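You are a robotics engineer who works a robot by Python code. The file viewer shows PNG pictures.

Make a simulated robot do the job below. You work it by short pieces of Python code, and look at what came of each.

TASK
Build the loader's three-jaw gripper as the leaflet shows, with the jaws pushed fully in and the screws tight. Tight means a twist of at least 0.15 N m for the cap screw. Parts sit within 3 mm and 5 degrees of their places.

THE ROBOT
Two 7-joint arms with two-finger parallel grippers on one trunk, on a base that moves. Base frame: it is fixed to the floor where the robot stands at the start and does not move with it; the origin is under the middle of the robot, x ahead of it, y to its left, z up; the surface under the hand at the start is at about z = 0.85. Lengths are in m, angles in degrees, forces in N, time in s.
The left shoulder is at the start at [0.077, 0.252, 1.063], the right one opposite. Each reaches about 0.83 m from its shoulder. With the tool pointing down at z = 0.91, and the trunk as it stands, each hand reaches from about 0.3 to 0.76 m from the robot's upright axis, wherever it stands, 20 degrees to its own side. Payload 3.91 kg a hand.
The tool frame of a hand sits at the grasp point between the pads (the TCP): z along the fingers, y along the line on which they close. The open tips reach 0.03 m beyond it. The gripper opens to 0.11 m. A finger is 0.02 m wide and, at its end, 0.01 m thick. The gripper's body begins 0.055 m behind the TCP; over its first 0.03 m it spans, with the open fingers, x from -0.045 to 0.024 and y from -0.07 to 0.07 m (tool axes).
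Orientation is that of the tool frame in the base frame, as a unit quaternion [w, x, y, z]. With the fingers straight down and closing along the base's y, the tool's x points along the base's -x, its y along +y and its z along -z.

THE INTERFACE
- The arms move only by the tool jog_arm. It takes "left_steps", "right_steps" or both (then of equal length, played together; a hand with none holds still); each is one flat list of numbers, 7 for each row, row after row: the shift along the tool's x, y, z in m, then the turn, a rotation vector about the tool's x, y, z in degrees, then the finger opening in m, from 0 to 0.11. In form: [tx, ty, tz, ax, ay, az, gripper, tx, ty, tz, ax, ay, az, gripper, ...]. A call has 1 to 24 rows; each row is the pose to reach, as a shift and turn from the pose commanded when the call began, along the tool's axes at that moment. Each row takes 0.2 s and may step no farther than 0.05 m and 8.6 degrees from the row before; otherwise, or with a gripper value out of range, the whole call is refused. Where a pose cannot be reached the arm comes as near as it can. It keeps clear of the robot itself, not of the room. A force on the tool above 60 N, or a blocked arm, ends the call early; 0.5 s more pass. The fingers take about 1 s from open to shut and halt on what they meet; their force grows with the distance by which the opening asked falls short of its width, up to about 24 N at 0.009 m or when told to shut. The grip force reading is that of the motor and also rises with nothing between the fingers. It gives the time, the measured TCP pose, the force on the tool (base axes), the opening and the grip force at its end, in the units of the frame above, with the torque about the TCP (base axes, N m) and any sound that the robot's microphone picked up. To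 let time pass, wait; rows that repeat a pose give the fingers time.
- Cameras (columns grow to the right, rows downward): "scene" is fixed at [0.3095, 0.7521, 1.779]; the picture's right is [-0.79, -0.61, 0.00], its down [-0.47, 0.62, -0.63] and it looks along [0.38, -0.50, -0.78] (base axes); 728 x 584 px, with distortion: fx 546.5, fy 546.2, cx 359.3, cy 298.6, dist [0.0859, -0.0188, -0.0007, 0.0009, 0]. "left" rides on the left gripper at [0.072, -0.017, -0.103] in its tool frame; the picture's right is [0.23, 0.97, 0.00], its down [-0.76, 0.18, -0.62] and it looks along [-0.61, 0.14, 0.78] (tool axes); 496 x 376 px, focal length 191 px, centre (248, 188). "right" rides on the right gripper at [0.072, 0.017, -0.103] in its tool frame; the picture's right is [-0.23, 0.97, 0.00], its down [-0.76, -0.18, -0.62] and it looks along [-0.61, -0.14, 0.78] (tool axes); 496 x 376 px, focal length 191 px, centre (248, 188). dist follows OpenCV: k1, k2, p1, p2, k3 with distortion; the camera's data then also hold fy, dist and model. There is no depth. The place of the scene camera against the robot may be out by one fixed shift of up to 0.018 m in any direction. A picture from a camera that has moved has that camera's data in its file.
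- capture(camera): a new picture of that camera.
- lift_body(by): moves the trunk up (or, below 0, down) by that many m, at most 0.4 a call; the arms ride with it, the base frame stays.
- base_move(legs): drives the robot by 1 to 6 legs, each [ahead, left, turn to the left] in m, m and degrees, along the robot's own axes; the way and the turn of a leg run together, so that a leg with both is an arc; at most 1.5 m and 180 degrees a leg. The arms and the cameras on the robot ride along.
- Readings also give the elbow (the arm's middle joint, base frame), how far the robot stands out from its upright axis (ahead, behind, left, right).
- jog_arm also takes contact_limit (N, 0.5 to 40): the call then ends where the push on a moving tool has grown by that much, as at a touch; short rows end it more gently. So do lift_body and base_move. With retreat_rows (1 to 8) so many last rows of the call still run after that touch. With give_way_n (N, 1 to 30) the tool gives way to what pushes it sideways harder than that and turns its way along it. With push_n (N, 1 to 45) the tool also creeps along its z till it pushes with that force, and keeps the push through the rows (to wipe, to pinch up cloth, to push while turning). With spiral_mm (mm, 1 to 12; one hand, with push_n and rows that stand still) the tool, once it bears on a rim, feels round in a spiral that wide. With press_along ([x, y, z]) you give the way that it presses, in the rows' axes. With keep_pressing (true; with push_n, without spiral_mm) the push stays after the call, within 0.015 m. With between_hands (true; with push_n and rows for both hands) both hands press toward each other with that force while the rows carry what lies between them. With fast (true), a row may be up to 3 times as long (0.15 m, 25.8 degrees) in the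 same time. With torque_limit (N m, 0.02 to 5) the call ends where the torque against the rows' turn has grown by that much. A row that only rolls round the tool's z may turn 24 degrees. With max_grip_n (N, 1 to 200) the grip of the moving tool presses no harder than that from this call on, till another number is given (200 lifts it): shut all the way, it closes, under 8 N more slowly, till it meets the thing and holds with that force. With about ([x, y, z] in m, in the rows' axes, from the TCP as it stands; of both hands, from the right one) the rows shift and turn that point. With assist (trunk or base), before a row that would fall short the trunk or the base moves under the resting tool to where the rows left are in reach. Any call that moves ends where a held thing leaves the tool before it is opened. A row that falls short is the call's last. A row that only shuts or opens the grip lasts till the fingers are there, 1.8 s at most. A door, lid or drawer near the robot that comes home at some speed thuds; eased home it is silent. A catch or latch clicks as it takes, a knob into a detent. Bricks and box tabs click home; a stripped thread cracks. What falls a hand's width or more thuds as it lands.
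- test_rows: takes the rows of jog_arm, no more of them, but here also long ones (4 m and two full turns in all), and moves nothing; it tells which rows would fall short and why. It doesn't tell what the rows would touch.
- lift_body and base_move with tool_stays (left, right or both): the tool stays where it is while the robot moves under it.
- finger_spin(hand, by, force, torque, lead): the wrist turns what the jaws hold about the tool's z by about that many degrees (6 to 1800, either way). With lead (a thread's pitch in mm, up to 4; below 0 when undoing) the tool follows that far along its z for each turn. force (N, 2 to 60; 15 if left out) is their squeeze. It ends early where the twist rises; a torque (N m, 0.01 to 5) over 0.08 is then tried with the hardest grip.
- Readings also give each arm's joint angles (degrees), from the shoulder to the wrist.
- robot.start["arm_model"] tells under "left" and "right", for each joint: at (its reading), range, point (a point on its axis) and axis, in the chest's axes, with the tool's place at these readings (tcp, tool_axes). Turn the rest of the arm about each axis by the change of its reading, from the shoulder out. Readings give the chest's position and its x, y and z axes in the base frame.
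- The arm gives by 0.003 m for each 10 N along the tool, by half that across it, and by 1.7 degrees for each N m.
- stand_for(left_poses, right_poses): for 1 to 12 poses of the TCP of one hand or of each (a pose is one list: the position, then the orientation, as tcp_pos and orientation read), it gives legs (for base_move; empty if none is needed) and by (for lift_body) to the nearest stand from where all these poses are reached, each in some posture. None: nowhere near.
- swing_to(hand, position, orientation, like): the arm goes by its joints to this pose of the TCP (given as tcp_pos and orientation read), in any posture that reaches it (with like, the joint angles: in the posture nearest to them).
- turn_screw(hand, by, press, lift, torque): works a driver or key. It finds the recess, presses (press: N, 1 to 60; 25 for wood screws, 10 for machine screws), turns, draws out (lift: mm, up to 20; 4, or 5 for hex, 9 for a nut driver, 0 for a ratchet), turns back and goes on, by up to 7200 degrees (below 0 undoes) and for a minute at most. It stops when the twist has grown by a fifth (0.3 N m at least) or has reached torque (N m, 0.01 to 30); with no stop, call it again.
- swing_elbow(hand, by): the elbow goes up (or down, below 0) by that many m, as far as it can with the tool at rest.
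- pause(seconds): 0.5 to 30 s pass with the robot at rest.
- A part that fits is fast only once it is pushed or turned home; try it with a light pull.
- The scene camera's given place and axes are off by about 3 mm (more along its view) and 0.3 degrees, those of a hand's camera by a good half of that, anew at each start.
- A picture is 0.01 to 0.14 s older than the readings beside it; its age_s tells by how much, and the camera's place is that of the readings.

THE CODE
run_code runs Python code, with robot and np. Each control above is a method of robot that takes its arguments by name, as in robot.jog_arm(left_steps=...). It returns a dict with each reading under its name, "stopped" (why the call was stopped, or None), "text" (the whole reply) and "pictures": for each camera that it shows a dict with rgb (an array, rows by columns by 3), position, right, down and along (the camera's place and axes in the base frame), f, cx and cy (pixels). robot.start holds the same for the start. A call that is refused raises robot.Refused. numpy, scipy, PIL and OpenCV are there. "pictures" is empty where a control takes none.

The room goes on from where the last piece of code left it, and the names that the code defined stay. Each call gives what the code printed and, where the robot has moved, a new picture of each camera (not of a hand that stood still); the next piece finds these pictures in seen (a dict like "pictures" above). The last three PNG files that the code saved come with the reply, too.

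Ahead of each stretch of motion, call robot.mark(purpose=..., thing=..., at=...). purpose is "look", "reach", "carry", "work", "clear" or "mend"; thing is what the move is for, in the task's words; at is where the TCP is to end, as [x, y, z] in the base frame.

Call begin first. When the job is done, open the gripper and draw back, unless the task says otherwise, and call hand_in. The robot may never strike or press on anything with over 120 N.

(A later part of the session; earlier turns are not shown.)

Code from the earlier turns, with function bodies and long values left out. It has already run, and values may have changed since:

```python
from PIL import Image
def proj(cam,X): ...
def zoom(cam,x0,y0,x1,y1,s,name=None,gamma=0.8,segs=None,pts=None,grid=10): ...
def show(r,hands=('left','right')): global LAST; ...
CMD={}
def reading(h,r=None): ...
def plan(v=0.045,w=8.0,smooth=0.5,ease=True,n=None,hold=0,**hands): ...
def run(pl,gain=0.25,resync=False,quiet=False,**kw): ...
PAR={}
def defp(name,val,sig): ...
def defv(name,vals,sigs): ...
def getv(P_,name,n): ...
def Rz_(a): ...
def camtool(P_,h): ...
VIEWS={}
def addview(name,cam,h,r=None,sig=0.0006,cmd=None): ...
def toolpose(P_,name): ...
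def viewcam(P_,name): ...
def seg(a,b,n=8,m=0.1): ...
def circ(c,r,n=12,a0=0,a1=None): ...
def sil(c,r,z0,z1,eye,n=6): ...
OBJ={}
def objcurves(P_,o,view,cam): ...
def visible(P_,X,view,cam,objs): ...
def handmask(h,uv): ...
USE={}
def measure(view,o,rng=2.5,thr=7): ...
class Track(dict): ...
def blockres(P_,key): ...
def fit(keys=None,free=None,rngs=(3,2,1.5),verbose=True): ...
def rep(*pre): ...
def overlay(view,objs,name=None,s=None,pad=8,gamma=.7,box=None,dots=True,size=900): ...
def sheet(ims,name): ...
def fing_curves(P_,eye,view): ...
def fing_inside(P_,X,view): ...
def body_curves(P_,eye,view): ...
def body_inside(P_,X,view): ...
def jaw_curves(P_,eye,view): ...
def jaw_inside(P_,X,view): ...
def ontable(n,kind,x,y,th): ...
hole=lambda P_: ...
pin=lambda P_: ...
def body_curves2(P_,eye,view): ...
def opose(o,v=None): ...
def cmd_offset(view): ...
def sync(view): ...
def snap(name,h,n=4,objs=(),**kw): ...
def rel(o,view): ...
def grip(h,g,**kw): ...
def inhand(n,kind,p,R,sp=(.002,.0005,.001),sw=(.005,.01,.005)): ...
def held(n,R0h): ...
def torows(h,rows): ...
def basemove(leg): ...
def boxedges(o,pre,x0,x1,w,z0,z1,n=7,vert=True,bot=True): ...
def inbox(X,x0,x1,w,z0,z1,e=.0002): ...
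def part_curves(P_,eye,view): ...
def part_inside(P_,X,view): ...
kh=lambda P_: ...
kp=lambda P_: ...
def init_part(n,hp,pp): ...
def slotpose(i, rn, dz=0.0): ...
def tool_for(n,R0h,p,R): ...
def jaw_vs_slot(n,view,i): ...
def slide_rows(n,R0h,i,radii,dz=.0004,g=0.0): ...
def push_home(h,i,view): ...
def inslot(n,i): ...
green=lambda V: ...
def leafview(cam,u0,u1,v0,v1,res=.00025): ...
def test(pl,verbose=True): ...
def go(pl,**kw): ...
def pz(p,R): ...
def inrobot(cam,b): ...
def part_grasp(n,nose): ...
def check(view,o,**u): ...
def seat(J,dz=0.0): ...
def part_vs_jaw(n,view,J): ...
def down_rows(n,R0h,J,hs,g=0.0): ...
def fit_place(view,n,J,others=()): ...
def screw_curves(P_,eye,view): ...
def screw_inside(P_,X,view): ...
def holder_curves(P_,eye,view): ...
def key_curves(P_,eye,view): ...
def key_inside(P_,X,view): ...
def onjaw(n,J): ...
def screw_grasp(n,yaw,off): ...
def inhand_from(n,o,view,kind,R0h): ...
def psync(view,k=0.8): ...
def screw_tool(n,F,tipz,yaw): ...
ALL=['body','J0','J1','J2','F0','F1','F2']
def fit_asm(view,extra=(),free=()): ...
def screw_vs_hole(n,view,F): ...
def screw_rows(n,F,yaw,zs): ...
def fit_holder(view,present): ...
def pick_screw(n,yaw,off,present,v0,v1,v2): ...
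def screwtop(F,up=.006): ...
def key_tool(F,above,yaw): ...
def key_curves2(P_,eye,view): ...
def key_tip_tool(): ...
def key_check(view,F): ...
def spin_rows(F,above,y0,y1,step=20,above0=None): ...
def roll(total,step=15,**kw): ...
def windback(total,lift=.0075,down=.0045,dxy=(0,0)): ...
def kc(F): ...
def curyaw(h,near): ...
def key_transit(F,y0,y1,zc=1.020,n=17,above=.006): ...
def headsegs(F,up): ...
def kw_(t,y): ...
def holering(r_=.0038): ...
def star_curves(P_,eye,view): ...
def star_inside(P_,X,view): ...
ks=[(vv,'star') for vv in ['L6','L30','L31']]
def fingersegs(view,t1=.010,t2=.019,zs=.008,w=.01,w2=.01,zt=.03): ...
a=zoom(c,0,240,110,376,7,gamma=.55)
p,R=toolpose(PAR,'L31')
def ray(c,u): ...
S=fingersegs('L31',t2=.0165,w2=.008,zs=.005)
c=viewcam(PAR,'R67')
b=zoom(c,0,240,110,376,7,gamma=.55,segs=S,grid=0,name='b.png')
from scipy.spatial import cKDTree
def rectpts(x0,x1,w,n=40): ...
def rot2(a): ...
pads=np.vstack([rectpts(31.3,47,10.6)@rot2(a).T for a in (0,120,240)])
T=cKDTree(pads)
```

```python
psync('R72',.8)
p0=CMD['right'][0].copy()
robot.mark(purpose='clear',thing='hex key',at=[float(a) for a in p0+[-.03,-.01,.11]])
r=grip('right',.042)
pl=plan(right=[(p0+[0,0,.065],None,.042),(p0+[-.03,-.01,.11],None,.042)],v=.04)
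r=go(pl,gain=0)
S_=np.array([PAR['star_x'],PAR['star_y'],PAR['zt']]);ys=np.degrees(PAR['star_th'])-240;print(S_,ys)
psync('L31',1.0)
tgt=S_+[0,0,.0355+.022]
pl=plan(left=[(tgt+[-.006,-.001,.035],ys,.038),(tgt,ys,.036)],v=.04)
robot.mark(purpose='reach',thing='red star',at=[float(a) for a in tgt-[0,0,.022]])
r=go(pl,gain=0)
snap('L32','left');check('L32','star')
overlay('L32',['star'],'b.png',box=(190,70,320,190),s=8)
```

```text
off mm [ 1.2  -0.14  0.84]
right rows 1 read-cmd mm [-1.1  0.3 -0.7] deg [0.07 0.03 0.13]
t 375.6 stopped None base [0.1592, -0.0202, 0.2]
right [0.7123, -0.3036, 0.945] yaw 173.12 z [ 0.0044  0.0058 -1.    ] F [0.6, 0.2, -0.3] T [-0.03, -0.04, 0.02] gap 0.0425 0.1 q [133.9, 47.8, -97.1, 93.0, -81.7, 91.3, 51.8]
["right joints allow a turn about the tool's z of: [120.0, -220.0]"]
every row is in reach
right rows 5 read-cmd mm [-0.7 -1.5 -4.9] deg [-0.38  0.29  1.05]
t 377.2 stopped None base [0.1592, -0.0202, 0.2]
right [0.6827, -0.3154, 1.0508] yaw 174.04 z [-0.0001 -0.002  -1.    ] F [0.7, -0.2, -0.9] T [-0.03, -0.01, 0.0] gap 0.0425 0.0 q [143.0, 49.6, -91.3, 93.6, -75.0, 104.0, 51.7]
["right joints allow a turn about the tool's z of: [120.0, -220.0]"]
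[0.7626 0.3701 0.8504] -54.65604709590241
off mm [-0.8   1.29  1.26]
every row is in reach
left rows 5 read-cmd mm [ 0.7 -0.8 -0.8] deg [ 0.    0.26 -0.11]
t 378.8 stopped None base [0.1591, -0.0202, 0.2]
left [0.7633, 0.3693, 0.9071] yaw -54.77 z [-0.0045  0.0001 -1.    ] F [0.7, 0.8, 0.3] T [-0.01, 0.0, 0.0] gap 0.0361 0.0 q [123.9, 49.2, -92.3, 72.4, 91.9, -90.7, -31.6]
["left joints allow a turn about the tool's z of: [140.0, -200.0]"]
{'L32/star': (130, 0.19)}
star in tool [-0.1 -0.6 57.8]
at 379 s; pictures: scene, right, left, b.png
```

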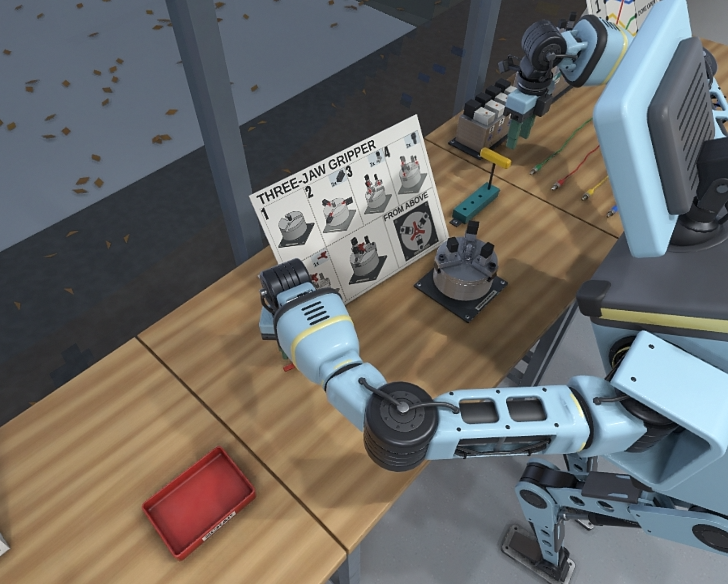

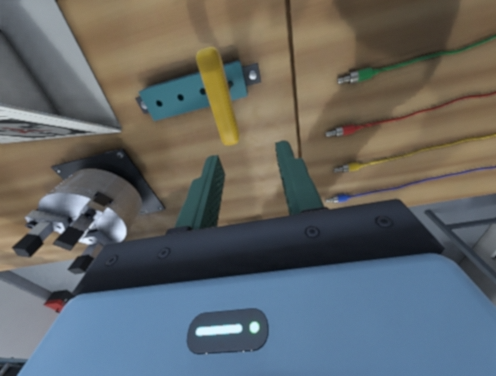

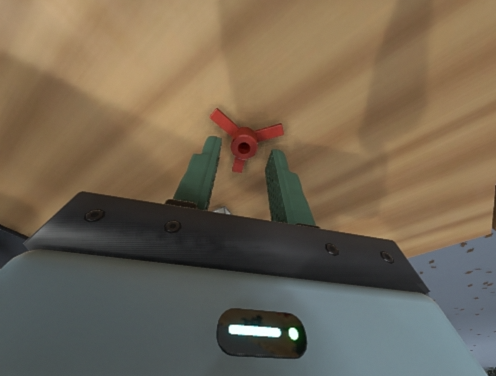

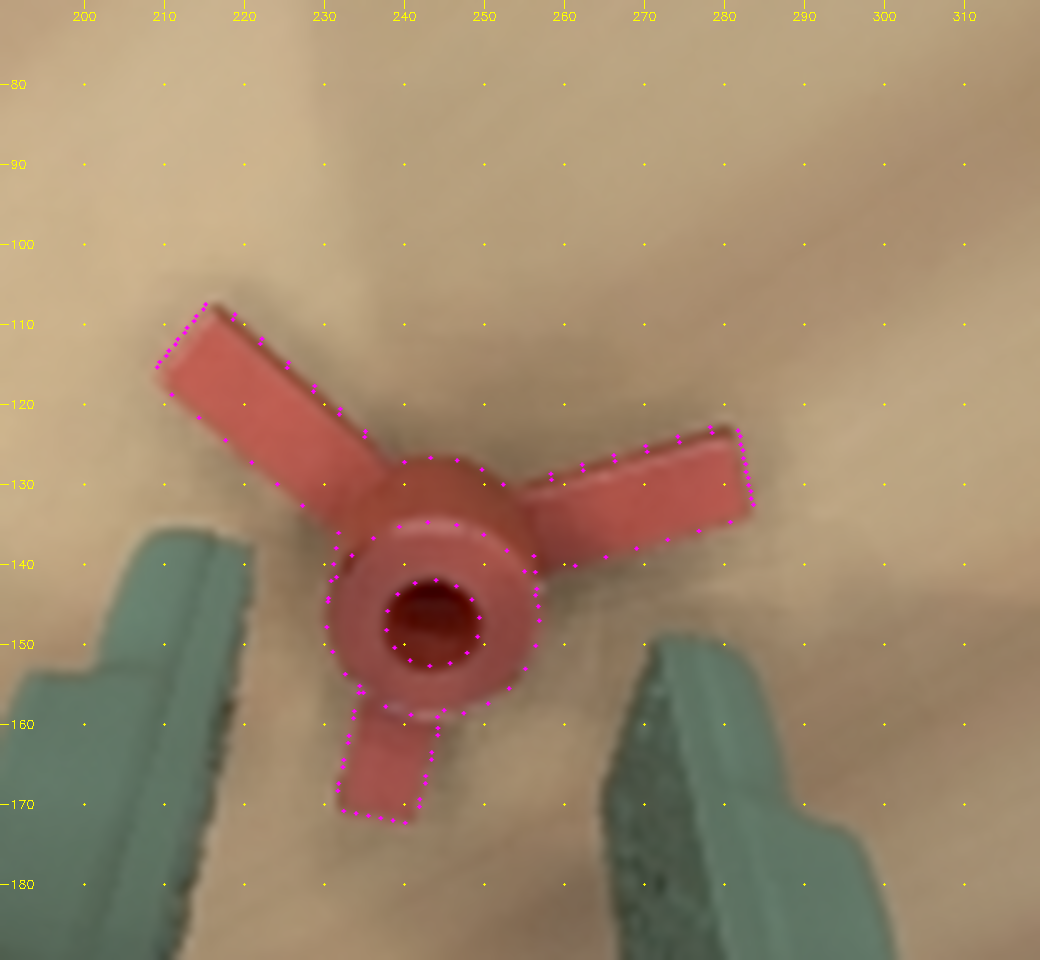

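```python
PAR['t_t']=.004;PAR['t_w']=.0092
ks=[(vv,'star') for vv in ['L6','L31','L32']]
fit(ks,free=['star_th','t_','L32_'],rngs=(1.2,1.0))
print({k:round(float(x),4) for k,x in PAR.items() if k.startswith(('t_','star'))},np.degrees(PAR['star_th']))
print(np.round(rel('star','L32')[0]*1000,2))
psync('L32',.9)
ys=np.degrees(PAR['star_th'])-240
tgt=S_+[0,0,.0368]
pl=plan(left=[(tgt,ys,.034)],v=.008,n=3)
r=go(pl,gain=0,contact_limit=6)
snap('L33','left');check('L33','star')
a_=rel('star','L33')[0]
if not r['stopped'] and abs(a_[0])<.003 and abs(a_[1])<.003 and .0345<a_[2]<.039:
    r=grip('left',0.0)
    snap('L34','left');check('L34','star')
    overlay('L34',['star'],'b.png',box=(190,80,320,200),s=8)
```

```text
{'L6/star': (127, 0.26), 'L31/star': (131, 0.15), 'L32/star': (125, 0.16)}
{'t_R': 0.0108, 't_H': 0.0165, 't_hr': 0.0048, 't_L': 0.034, 't_w': 0.0097, 't_t': 0.0025, 'star_x': 0.7626, 'star_y': 0.3701, 'star_th': 3.2308} 185.11258276011097
[ 0.14 -0.68 57.33]
off mm [ 0.82  0.23 -0.18]
every row is in reach
left rows 3 read-cmd mm [-0.4 -0.5 -0.5] deg [0.11 0.2  0.12]
t 380.1 stopped None base [0.1592, -0.0202, 0.2]
left [0.7622, 0.3696, 0.8867] yaw -54.77 z [-0.0036  0.0018 -1.    ] F [-0.9, 0.2, 0.6] T [0.07, 0.0, -0.02] gap 0.0342 0.1 q [121.7, 49.5, -92.3, 73.0, 91.1, -88.5, -31.4]
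["left joints allow a turn about the tool's z of: [140.0, -200.0]"]
{'L33/star': (111, 0.19)}
star in tool [-0.8  0.4 37. ]
left rows 1 read-cmd mm [-0.3 -0.5 -0.6] deg [0.11 0.2  0.12]
t 380.7 stopped None base [0.1592, -0.0202, 0.2]
left [0.7623, 0.3696, 0.8866] yaw -54.77 z [-0.0036  0.0018 -1.    ] F [-0.1, 0.5, -0.3] T [0.01, -0.01, 0.0] gap 0.0203 24.7 q [121.7, 49.5, -92.3, 73.0, 91.1, -88.5, -31.3]
["left joints allow a turn about the tool's z of: [140.0, -200.0]"]
{'L34/star': (110, 0.2)}
star in tool [-0.8  0.2 36.9]
at 381 s; pictures: scene, left, b.png
```

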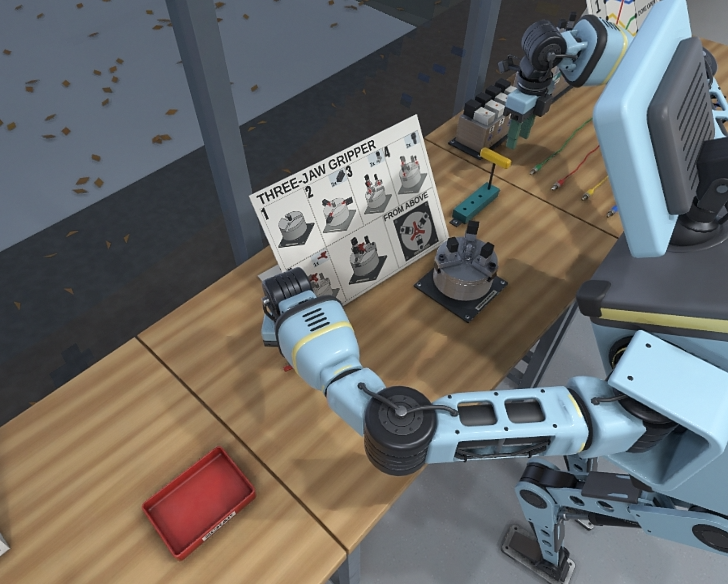

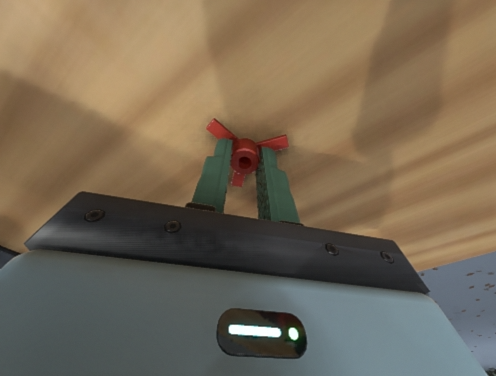

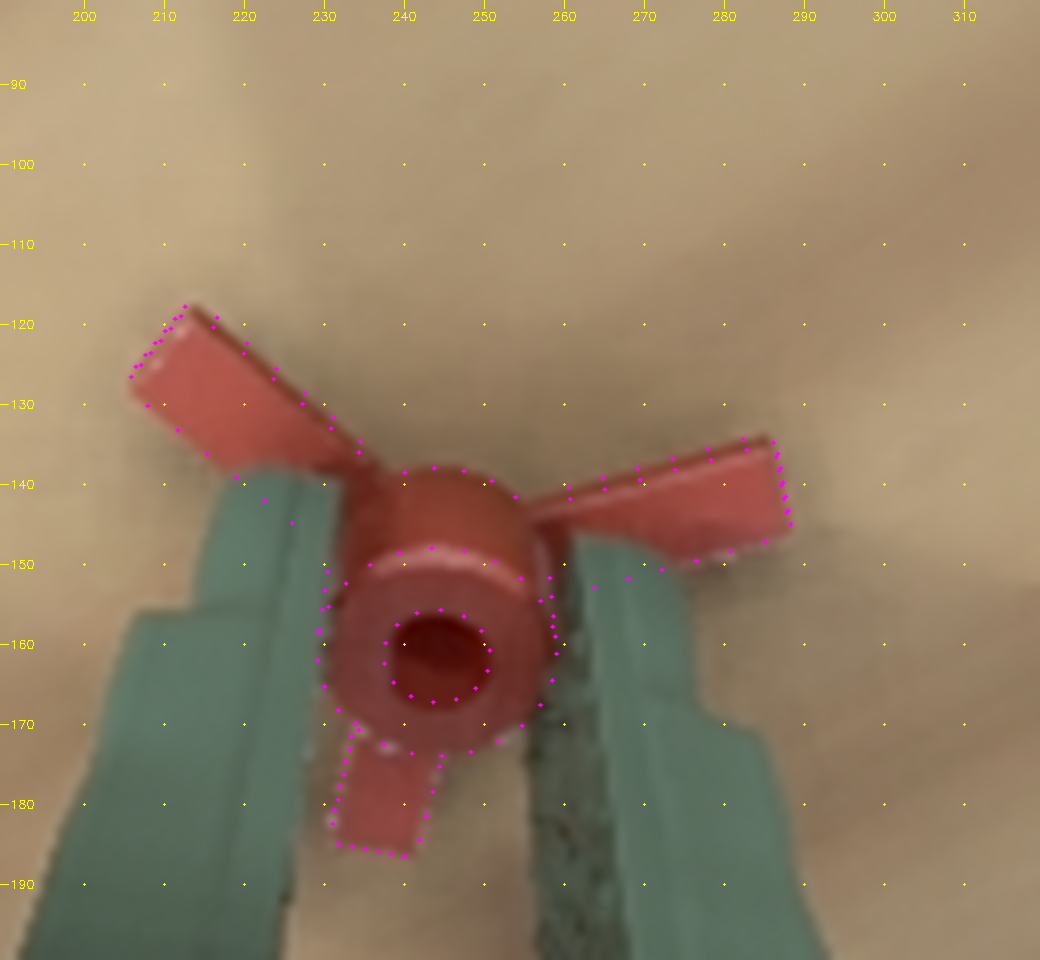

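```python
a_,Rr=rel('star','L34');RSTAR=Rr.copy()
inhand('hs','star',[a_[0],a_[1],a_[2]],RSTAR,sp=(.001,.0004,.0005),sw=(.005,.005,.02))
psync('L34',.8)
ZP=PAR['zt']+PAR['b_H']+PAR['b_pinH'];print(ZP)
def star_tool(above,dxy=(0,0)):
    return tool_for('hs',RSTAR,np.array([PAR['b_x']+dxy[0],PAR['b_y']+dxy[1],ZP+above]),Rz_(PAR['b_th']+np.pi/3))
pe,Re=star_tool(.014);print(pe,np.degrees(np.arctan2(-Re[1,0],-Re[0,0])),Re[:,2])
p0=CMD['left'][0].copy()
wps=[(p0+[-.003,0,.045],None,0.0),([.715,.30,1.02],-42,0.0),([.635,.07,1.075],-10,0.0),(pe+[0,0,.042],Re,0.0),(pe,Re,0.0)]
pl=plan(left=wps,v=.042,smooth=.45)
for p,R,g in pl['left']: print(np.round(p,3),round(np.degrees(np.arctan2(-R[1,0],-R[0,0])),1))
robot.mark(purpose='carry',thing='red star',at=[float(a) for a in star_tool(-.017)[0]])
r=go(pl,gain=0)
def star_check(view,free=('hs_',)):
    snap(view,'left');USE[(view,'hs')]=dict(mask=green(VIEWS[view]))
    for o in ALL:
        USE[(view,o)]=dict(occ=[a for a in ALL+['hs'] if a!=o],mask=green(VIEWS[view]),skip={'b':['slot','end','floor'],'J':['hole','fl','pin'],'F':['hole','pin','bbot']}[o[0]])
    fit([k for k in USE if k[0]==view],free=[view+'_']+list(free),rngs=(3,2,1.5),verbose=True)
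    q,Q=opose('hs',view);d=q-[PAR['b_x'],PAR['b_y'],ZP]
    print('star - post top',np.round(d*1000,2),'axis',np.round(Q[:,2],4),'turn',np.degrees(np.arctan2(Q[1,0],Q[0,0])-PAR['b_th']-np.pi/3)%360);return d
d=star_check('L35')
overlay('L35',['hs','body','F0','F1','F2'],'b.png',box=(150,40,340,210),s=6)
```

```text
off mm [-0.52  0.45  0.13]
0.9765533963439876
[ 0.6134 -0.0054  1.0275] -5.283639017636723 [-0.0026 -0.0012 -1.    ]
[0.76  0.37  0.909] -54.7
[0.753 0.36  0.944] -52.9
[0.739 0.338 0.973] -48.9
[0.724 0.315 1.001] -44.7
[0.711 0.286 1.022] -40.2
[0.698 0.251 1.032] -35.1
[0.685 0.214 1.041] -30.0
[0.672 0.177 1.049] -24.9
[0.66  0.141 1.058] -19.9
[0.647 0.104 1.067] -14.8
[0.635 0.067 1.073] -10.3
[0.623 0.03  1.072] -7.5
[0.615 0.    1.061] -5.6
[ 0.614 -0.005  1.039] -5.3
[ 0.613 -0.005  1.027] -5.3
every row is in reach
left rows 15 read-cmd mm [-0.4 -1.2 -1.3] deg [-0.4  -0.24 -0.1 ]
t 384.1 stopped None base [0.1591, -0.0202, 0.2]
left [0.613, -0.0066, 1.0262] yaw -5.39 z [ 0.0016 -0.0081 -1.    ] F [-0.1, 0.3, 0.6] T [-0.01, 0.02, 0.01] gap 0.0203 24.1 q [139.5, 15.9, -89.2, 97.1, 108.4, -93.1, 76.5]
["left joints allow a turn about the tool's z of: [250.0, -110.0]"]
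{'L35/hs': (101, 0.22), 'L35/body': (83, 0.15), 'L35/J1': (2, 0.85), 'L35/J2': (2, 0.52), 'L35/F0': (69, 0.23), 'L35/F1': (28, 0.45), 'L35/F2': (23, 0.23)}
star - post top [-0.07 -2.33 13.64] axis [-0.0099  0.0055  0.9999] turn 359.7814728334424
at 384 s; pictures: scene, left, b.png
```

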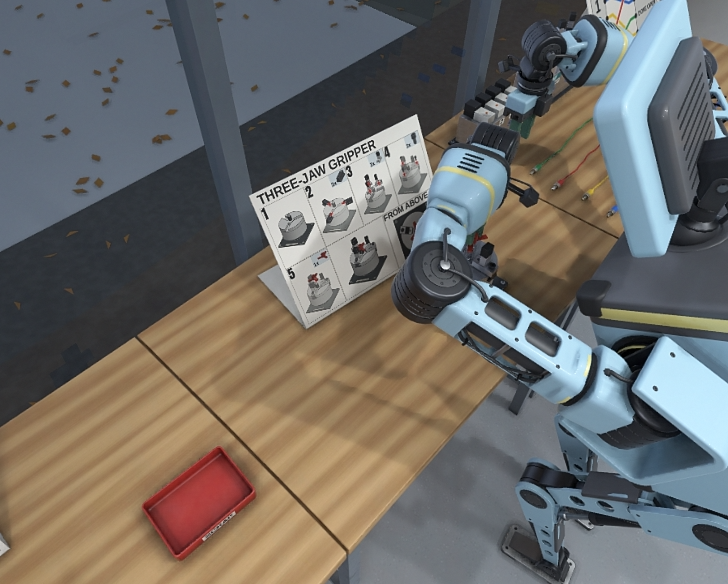

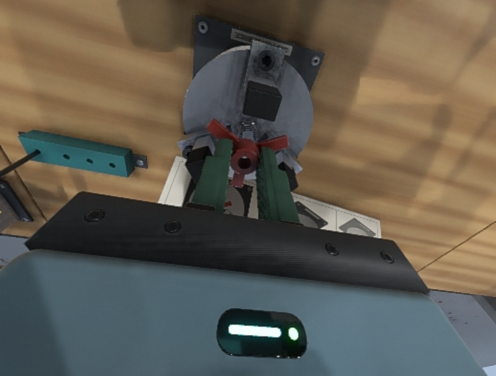

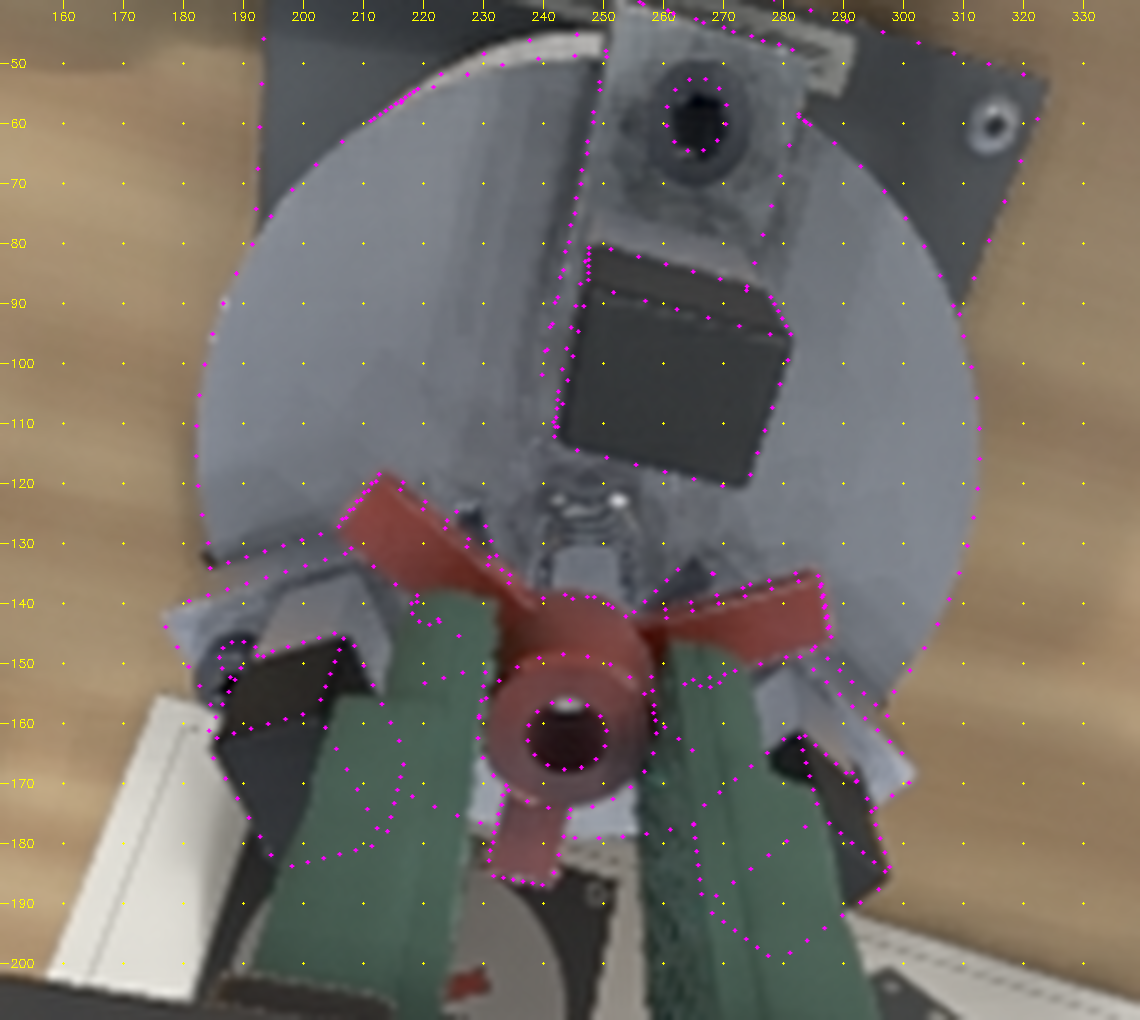

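```python
psync('L35',.85)
pe,Re=star_tool(.003)
r=go(plan(left=[(pe,Re,0.0)],n=2),gain=0)
d=star_check('L36')
overlay('L36',['hs','body','F0','F1','F2'],'b.png',box=(200,100,300,190),s=10)
```

```text
off mm [-0.95 -2.12 -0.08]
every row is in reach
left rows 2 read-cmd mm [ 0.1 -0.2 -0.7] deg [-0.06 -0.12 -0.26]
t 384.8 stopped None base [0.1592, -0.0202, 0.2]
left [0.613, -0.0056, 1.0161] yaw -5.50 z [-0.0041 -0.0018 -1.    ] F [-0.3, 0.7, -0.9] T [-0.02, 0.0, 0.01] gap 0.0203 24.4 q [138.6, 16.2, -89.8, 97.9, 107.7, -92.7, 76.7]
["left joints allow a turn about the tool's z of: [250.0, -110.0]"]
{'L36/hs': (97, 0.23), 'L36/body': (79, 0.17), 'L36/F0': (66, 0.17), 'L36/F1': (27, 0.55), 'L36/F2': (12, 0.23)}
star - post top [-0.57  0.45  2.9 ] axis [-0.0024  0.0001  1.    ] turn 359.90887864434364
at 385 s; pictures: scene, left, b.png
```

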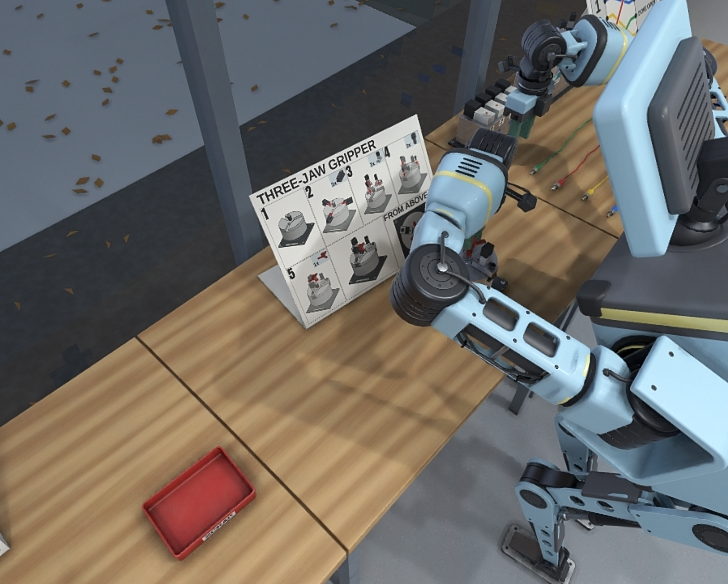

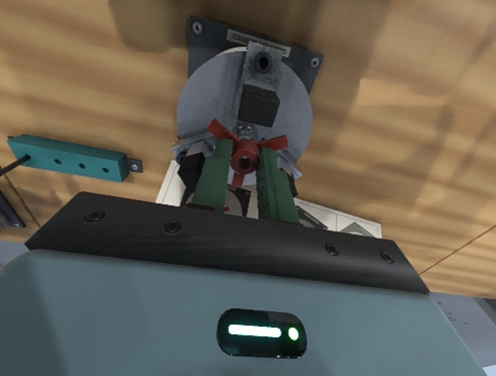

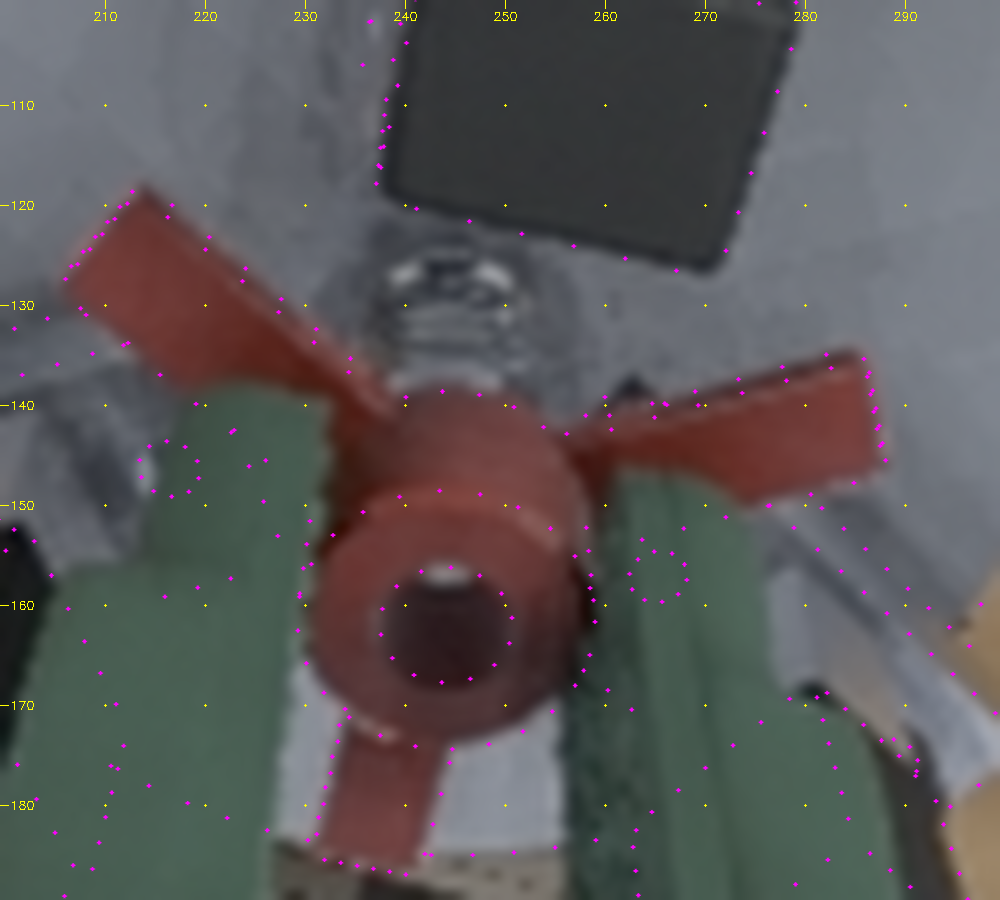

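```python
psync('L36',.6)
rows=[(*star_tool(z),0.0) for z in (.0015,0,-.0015,-.0035,-.006,-.009,-.012,-.0145,-.0165)]
r=run({'left':rows},contact_limit=4,gain=0)
d=star_check('L37')
overlay('L37',['hs','body','F0','F1','F2'],'b.png',box=(200,100,300,190),s=10,dots=False)
```

```text
off mm [-0.73  0.35  0.01]
left rows 9 read-cmd mm [ 1.  -0.8 14.2] deg [0.   0.03 0.33]
t 386.4 stopped stopped in row 5 (left hand): the force on the tool changed by as much as was asked; the commanded pose now lies on the row's line, as far along as the tool got base [0.1592, -0.0202, 0.2]
left [0.6139, -0.0063, 1.0116] yaw -5.04 z [-0.006   0.0003 -1.    ] F [-0.2, 0.3, -0.1] T [-0.02, 0.01, -0.01] gap 0.0203 24.4 q [138.1, 16.1, -89.9, 97.8, 107.4, -92.6, 77.0]
["left joints allow a turn about the tool's z of: [250.0, -110.0]", "stopped in row 5 (left hand): the force on the tool changed by as much as was asked; the commanded pose now lies on the row's line, as far along as the tool got"]
{'L37/hs': (96, 0.24), 'L37/body': (75, 0.19), 'L37/F0': (68, 0.2), 'L37/F1': (28, 0.46), 'L37/F2': (11, 0.24)}
star - post top [ 0.11  0.35 -1.24] axis [ 0.0055 -0.0023  1.    ] turn 0.2146201387150768
at 386 s; pictures: scene, left, b.png
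```

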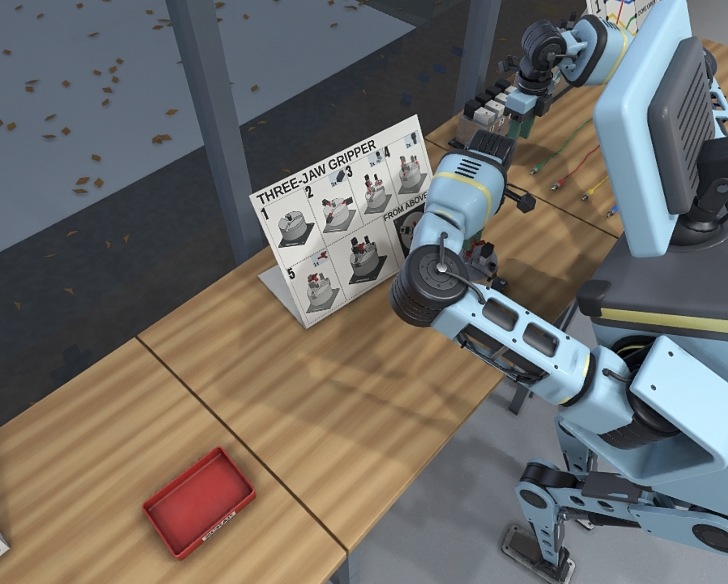

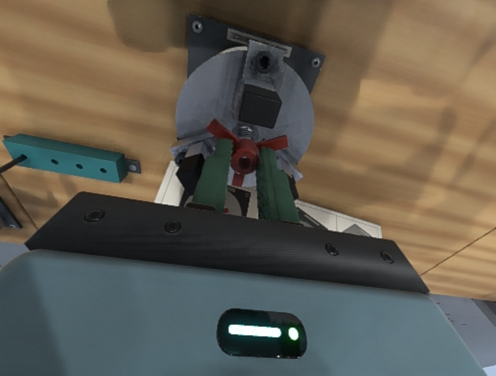

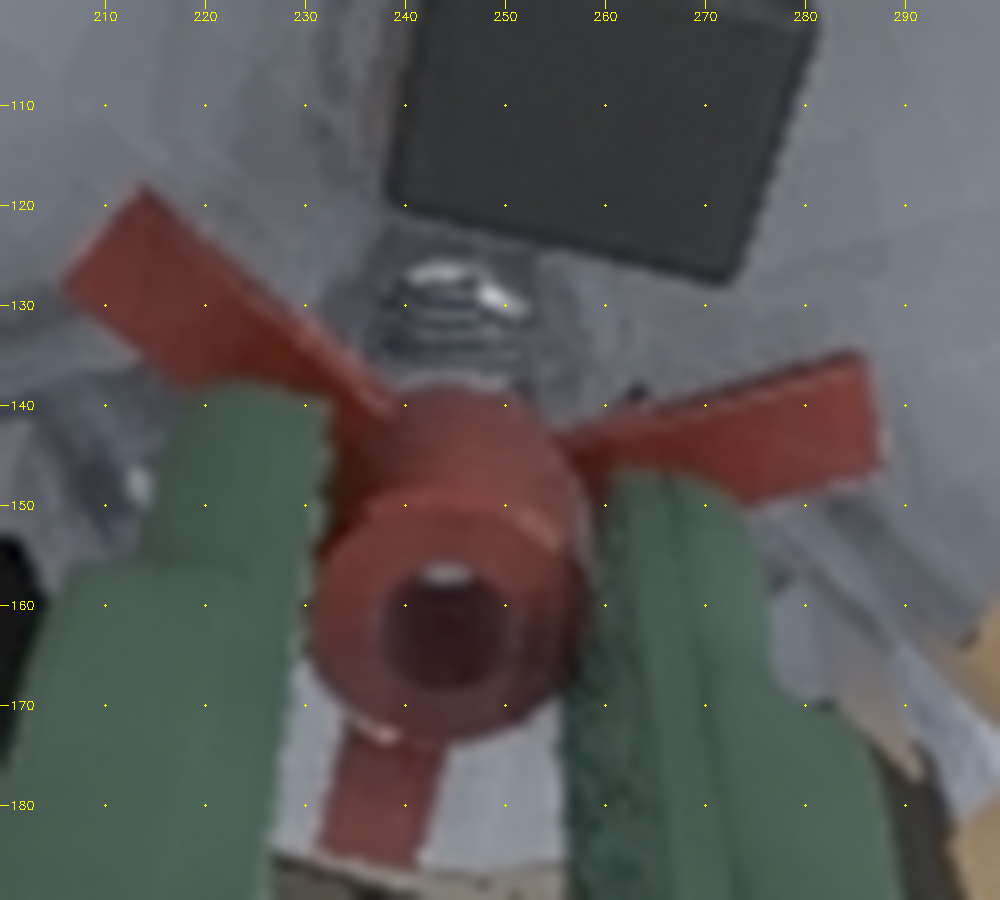

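```python
r=robot.jog_arm(left_steps=[0,0,0,0,0,0,0.0]*3,push_n=6,spiral_mm=2);show(r,['left'])
print([l for l in r['text'].split('\n') if not l.startswith(('left_','right_','t:','trunk','robot x','stands','chest'))])
CMD['left'][0],CMD['left'][1]=reading('left')
d=star_check('L38')
overlay('L38',['hs','body','F0','F1','F2'],'b.png',box=(190,90,310,200),s=9,dots=False)
```

```text
t 388.7 stopped stopped in row 3 (left hand): it sank and bears again, or is held from two sides; the commanded pose is now the measured one base [0.1592, -0.0202, 0.2]
left [0.6145, -0.0054, 1.0026] yaw -5.16 z [-0.0041 -0.0018 -1.    ] F [-0.2, 0.2, 0.0] T [-0.03, -0.03, 0.02] gap 0.0203 24.6 q [137.1, 16.2, -90.3, 98.5, 106.3, -91.8, 77.4]
["left joints allow a turn about the tool's z of: [250.0, -110.0]", 'the left tool went since the first touch: [-0.0001, -0.0002, 0.0002]', 'heard: snap', 'stopped in row 3 (left hand): it sank and bears again, or is held from two sides; the commanded pose is now the measured one']
{'L38/hs': (99, 0.21), 'L38/body': (76, 0.18), 'L38/F0': (73, 0.26), 'L38/F1': (26, 0.47), 'L38/F2': (10, 0.25)}
star - post top [  0.13   0.12 -11.02] axis [-0.0005 -0.0004  1.    ] turn 0.19722764687685412
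at 389 s; pictures: scene, left, b.png
```

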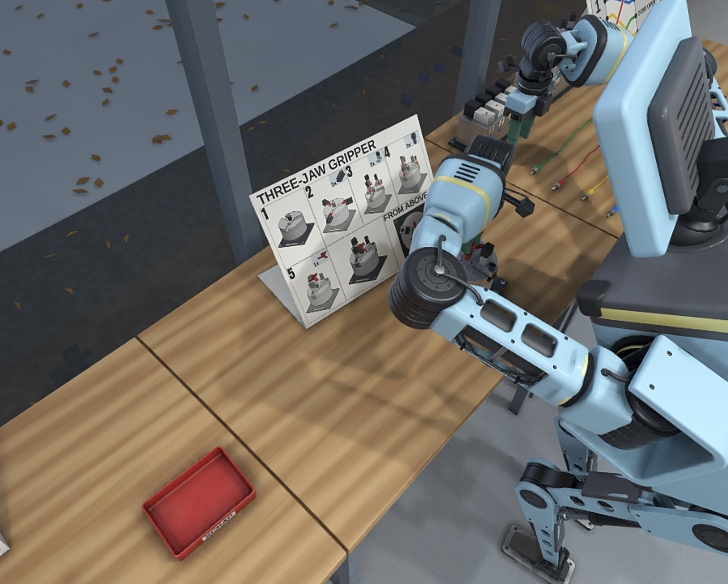

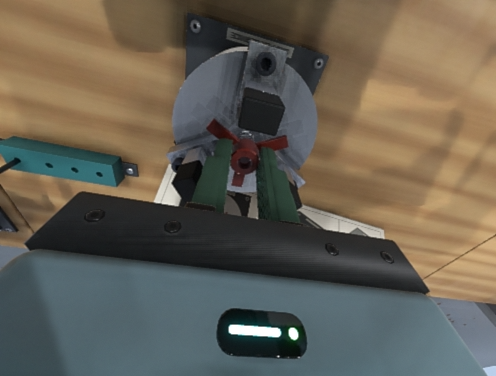

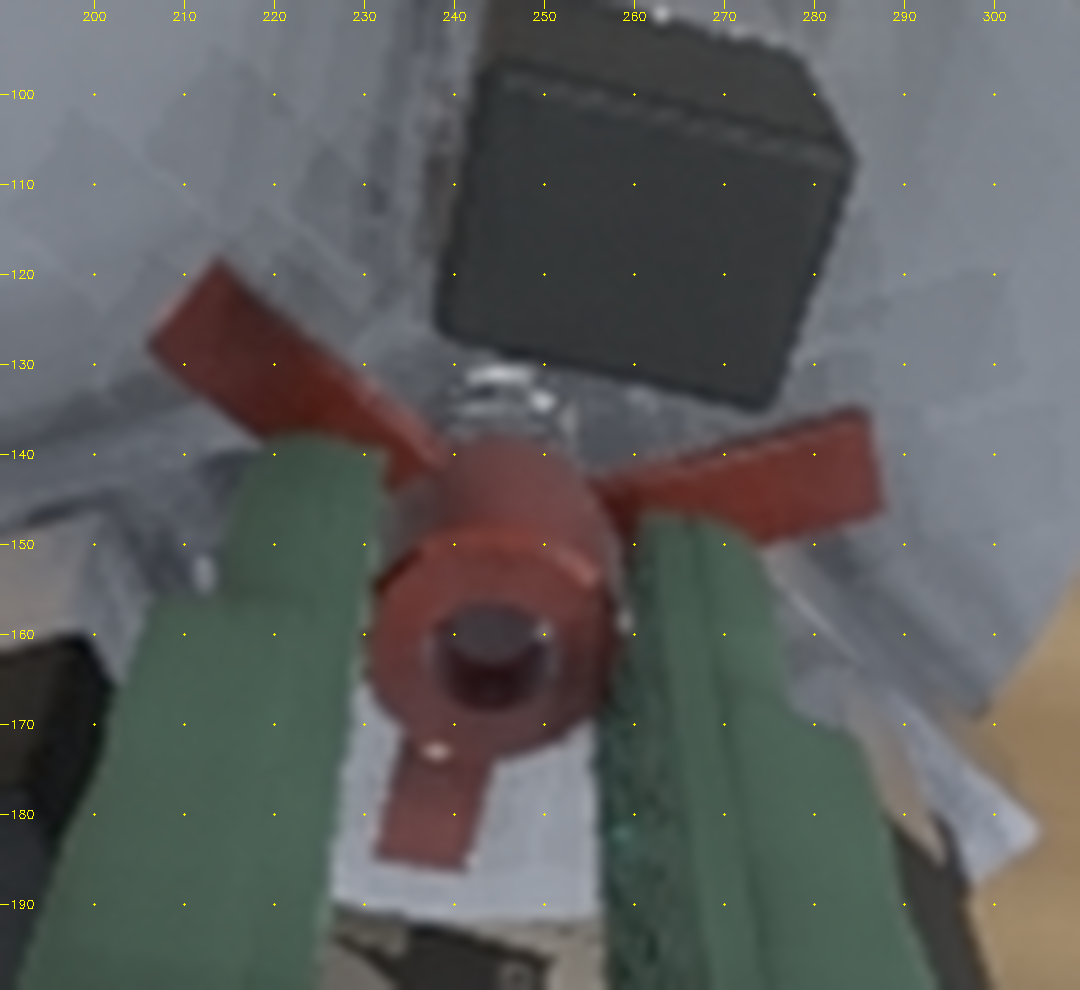

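```python
p0,R0c=CMD['left'][0].copy(),CMD['left'][1].copy()
robot.mark(purpose='work',thing='red star (press home, light pull)',at=[float(a) for a in p0])
r=run({'left':[(p0+[0,0,z],R0c,0.0) for z in (-.0015,-.003,-.0036)]},gain=0,contact_limit=16)
d=star_check('L39')
if not r['stopped']:
    r=run({'left':[(p0+[0,0,z],R0c,0.0) for z in (-.001,.0005,.0012)]},gain=0)
    d=star_check('L40')
```

```text
left rows 3 read-cmd mm [0.  0.  3.6] deg [0.   0.   0.11]
t 389.5 stopped None base [0.1592, -0.0202, 0.2]
left [0.6145, -0.0054, 1.0026] yaw -5.04 z [-0.0041 -0.0018 -1.    ] F [0.3, 0.1, 8.8] T [0.01, 0.0, -0.03] gap 0.0203 24.0 q [137.1, 16.2, -90.3, 98.5, 106.1, -91.8, 77.4]
["left joints allow a turn about the tool's z of: [250.0, -110.0]"]
{'L39/hs': (93, 0.24), 'L39/body': (77, 0.17), 'L39/F0': (68, 0.24), 'L39/F1': (28, 0.33), 'L39/F2': (9, 0.18)}
star - post top [  0.07   0.1  -11.07] axis [-0.0007 -0.0011  1.    ] turn 0.3038509606585649
left rows 3 read-cmd mm [ 0.   0.  -1.2] deg [ 0.12  0.11 -0.  ]
t 390.2 stopped None base [0.1592, -0.0202, 0.2]
left [0.6145, -0.0054, 1.0026] yaw -5.16 z [-0.006   0.0003 -1.    ] F [0.5, -0.3, -2.4] T [-0.1, -0.1, 0.0] gap 0.0203 24.1 q [137.1, 16.2, -90.2, 98.5, 106.2, -91.9, 77.4]
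["left joints allow a turn about the tool's z of: [250.0, -110.0]"]
{'L40/hs': (97, 0.2), 'L40/body': (77, 0.17), 'L40/F0': (69, 0.27), 'L40/F1': (29, 0.36), 'L40/F2': (9, 0.25)}
star - post top [  0.12   0.08 -11.11] axis [ 0.0016 -0.003   1.    ] turn 0.2002406136530226
at 390 s; pictures: scene
```

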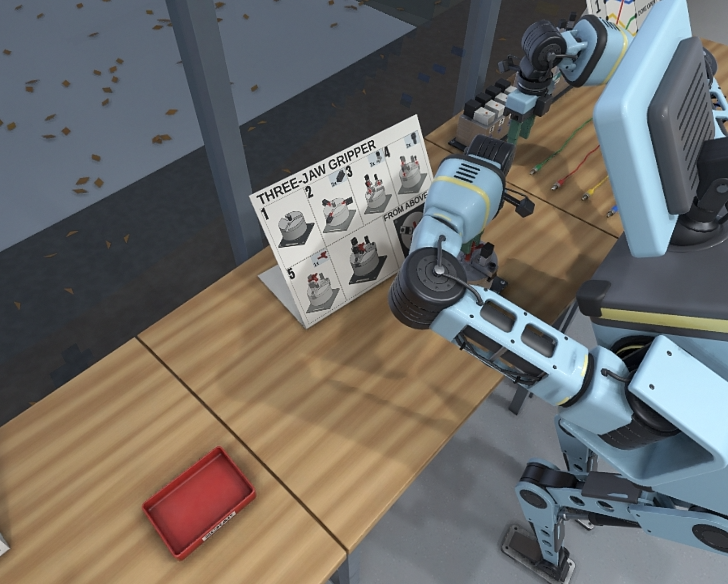

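```python
robot.mark(purpose='clear',thing='red star',at=[.62,.02,1.11])
r=run({'left':[(p0,R0c,0.0265)]*3},gain=0)
assert r['left_finger_gap']>.024
r=go(plan(left=[(p0+[0,0,.06],None,.0265),(p0+[.006,.022,.105],None,.05)],v=.03,smooth=.4),gain=0)
defv('st_p',[PAR['b_x'],PAR['b_y'],ZP-.011],[.002]*3);defp('st_th',PAR['b_th']+np.pi/3,.1)
OBJ['st']=('star',lambda P_,v:(getv(P_,'st_p',3),Rz_(P_['st_th'])))
view='L41';snap(view,'left')
for o in ALL+['st']:
    USE[(view,o)]=dict(occ=[a for a in ALL+['st'] if a!=o],mask=green(VIEWS[view]),skip={'b':['slot','end','floor'],'J':['hole','fl','pin'],'F':['hole','pin','bbot'],'s':[]}[o[0]])
fit([k for k in USE if k[0]==view],free=[view+'_'],rngs=(3,2,1.5),verbose=False)
fit([k for k in USE if k[0]==view],free=[view+'_','J0_r','J1_r','J2_r','st_th'],rngs=(2.5,1.5),verbose=True)
for F in ['F0','F1','F2']:
    p,R=opose(F);print(F,'radius',round(np.linalg.norm(p[:2]-[PAR['b_x'],PAR['b_y']])*1000,2))
print('star turn',np.degrees(PAR['st_th']-PAR['b_th']))
u=proj(viewcam(PAR,view),np.array([[PAR['b_x'],PAR['b_y'],.96]]))[0]
overlay(view,['st','body','F0','F1','F2'],'b.png',box=(u[0]-70,u[1]-70,u[0]+70,u[1]+70),s=7)
overlay(view,['st'],'a.png',box=(u[0]-70,u[1]-70,u[0]+70,u[1]+70),s=7,dots=False)
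```

```text
left rows 3 read-cmd mm [ 0.1 -0.1  0.1] deg [ 0.11 -0.01 -0.  ]
t 390.9 stopped None base [0.1592, -0.0202, 0.2]
left [0.6146, -0.0055, 1.0027] yaw -5.16 z [-0.004   0.0002 -1.    ] F [0.1, 0.7, -0.3] T [0.01, -0.03, 0.03] gap 0.0268 0.0 q [137.0, 16.2, -90.2, 98.5, 106.2, -91.9, 77.4]
["left joints allow a turn about the tool's z of: [250.0, -110.0]"]
every row is in reach
left rows 6 read-cmd mm [-0.8  1.  -0.8] deg [-0.11  0.01  0.  ]
t 392.5 stopped None base [0.1592, -0.0202, 0.2]
left [0.6197, 0.0176, 1.1068] yaw -5.16 z [-0.0042 -0.0038 -1.    ] F [0.6, -0.2, 1.2] T [-0.03, 0.02, 0.0] gap 0.0503 0.0 q [145.4, 17.1, -84.1, 90.3, 114.3, -102.2, 72.0]
["left joints allow a turn about the tool's z of: [240.0, -110.0]"]
{'L41/body': (84, 0.12), 'L41/J0': (6, 0.12), 'L41/J1': (5, 0.12), 'L41/J2': (6, 0.22), 'L41/F0': (67, 0.18), 'L41/F1': (59, 0.19), 'L41/F2': (63, 0.11), 'L41/st': (136, 0.17)}
F0 radius 60.38
F1 radius 61.33
F2 radius 60.31
star turn 60.084409904493675
at 393 s; pictures: scene, left, b.png, a.png
```

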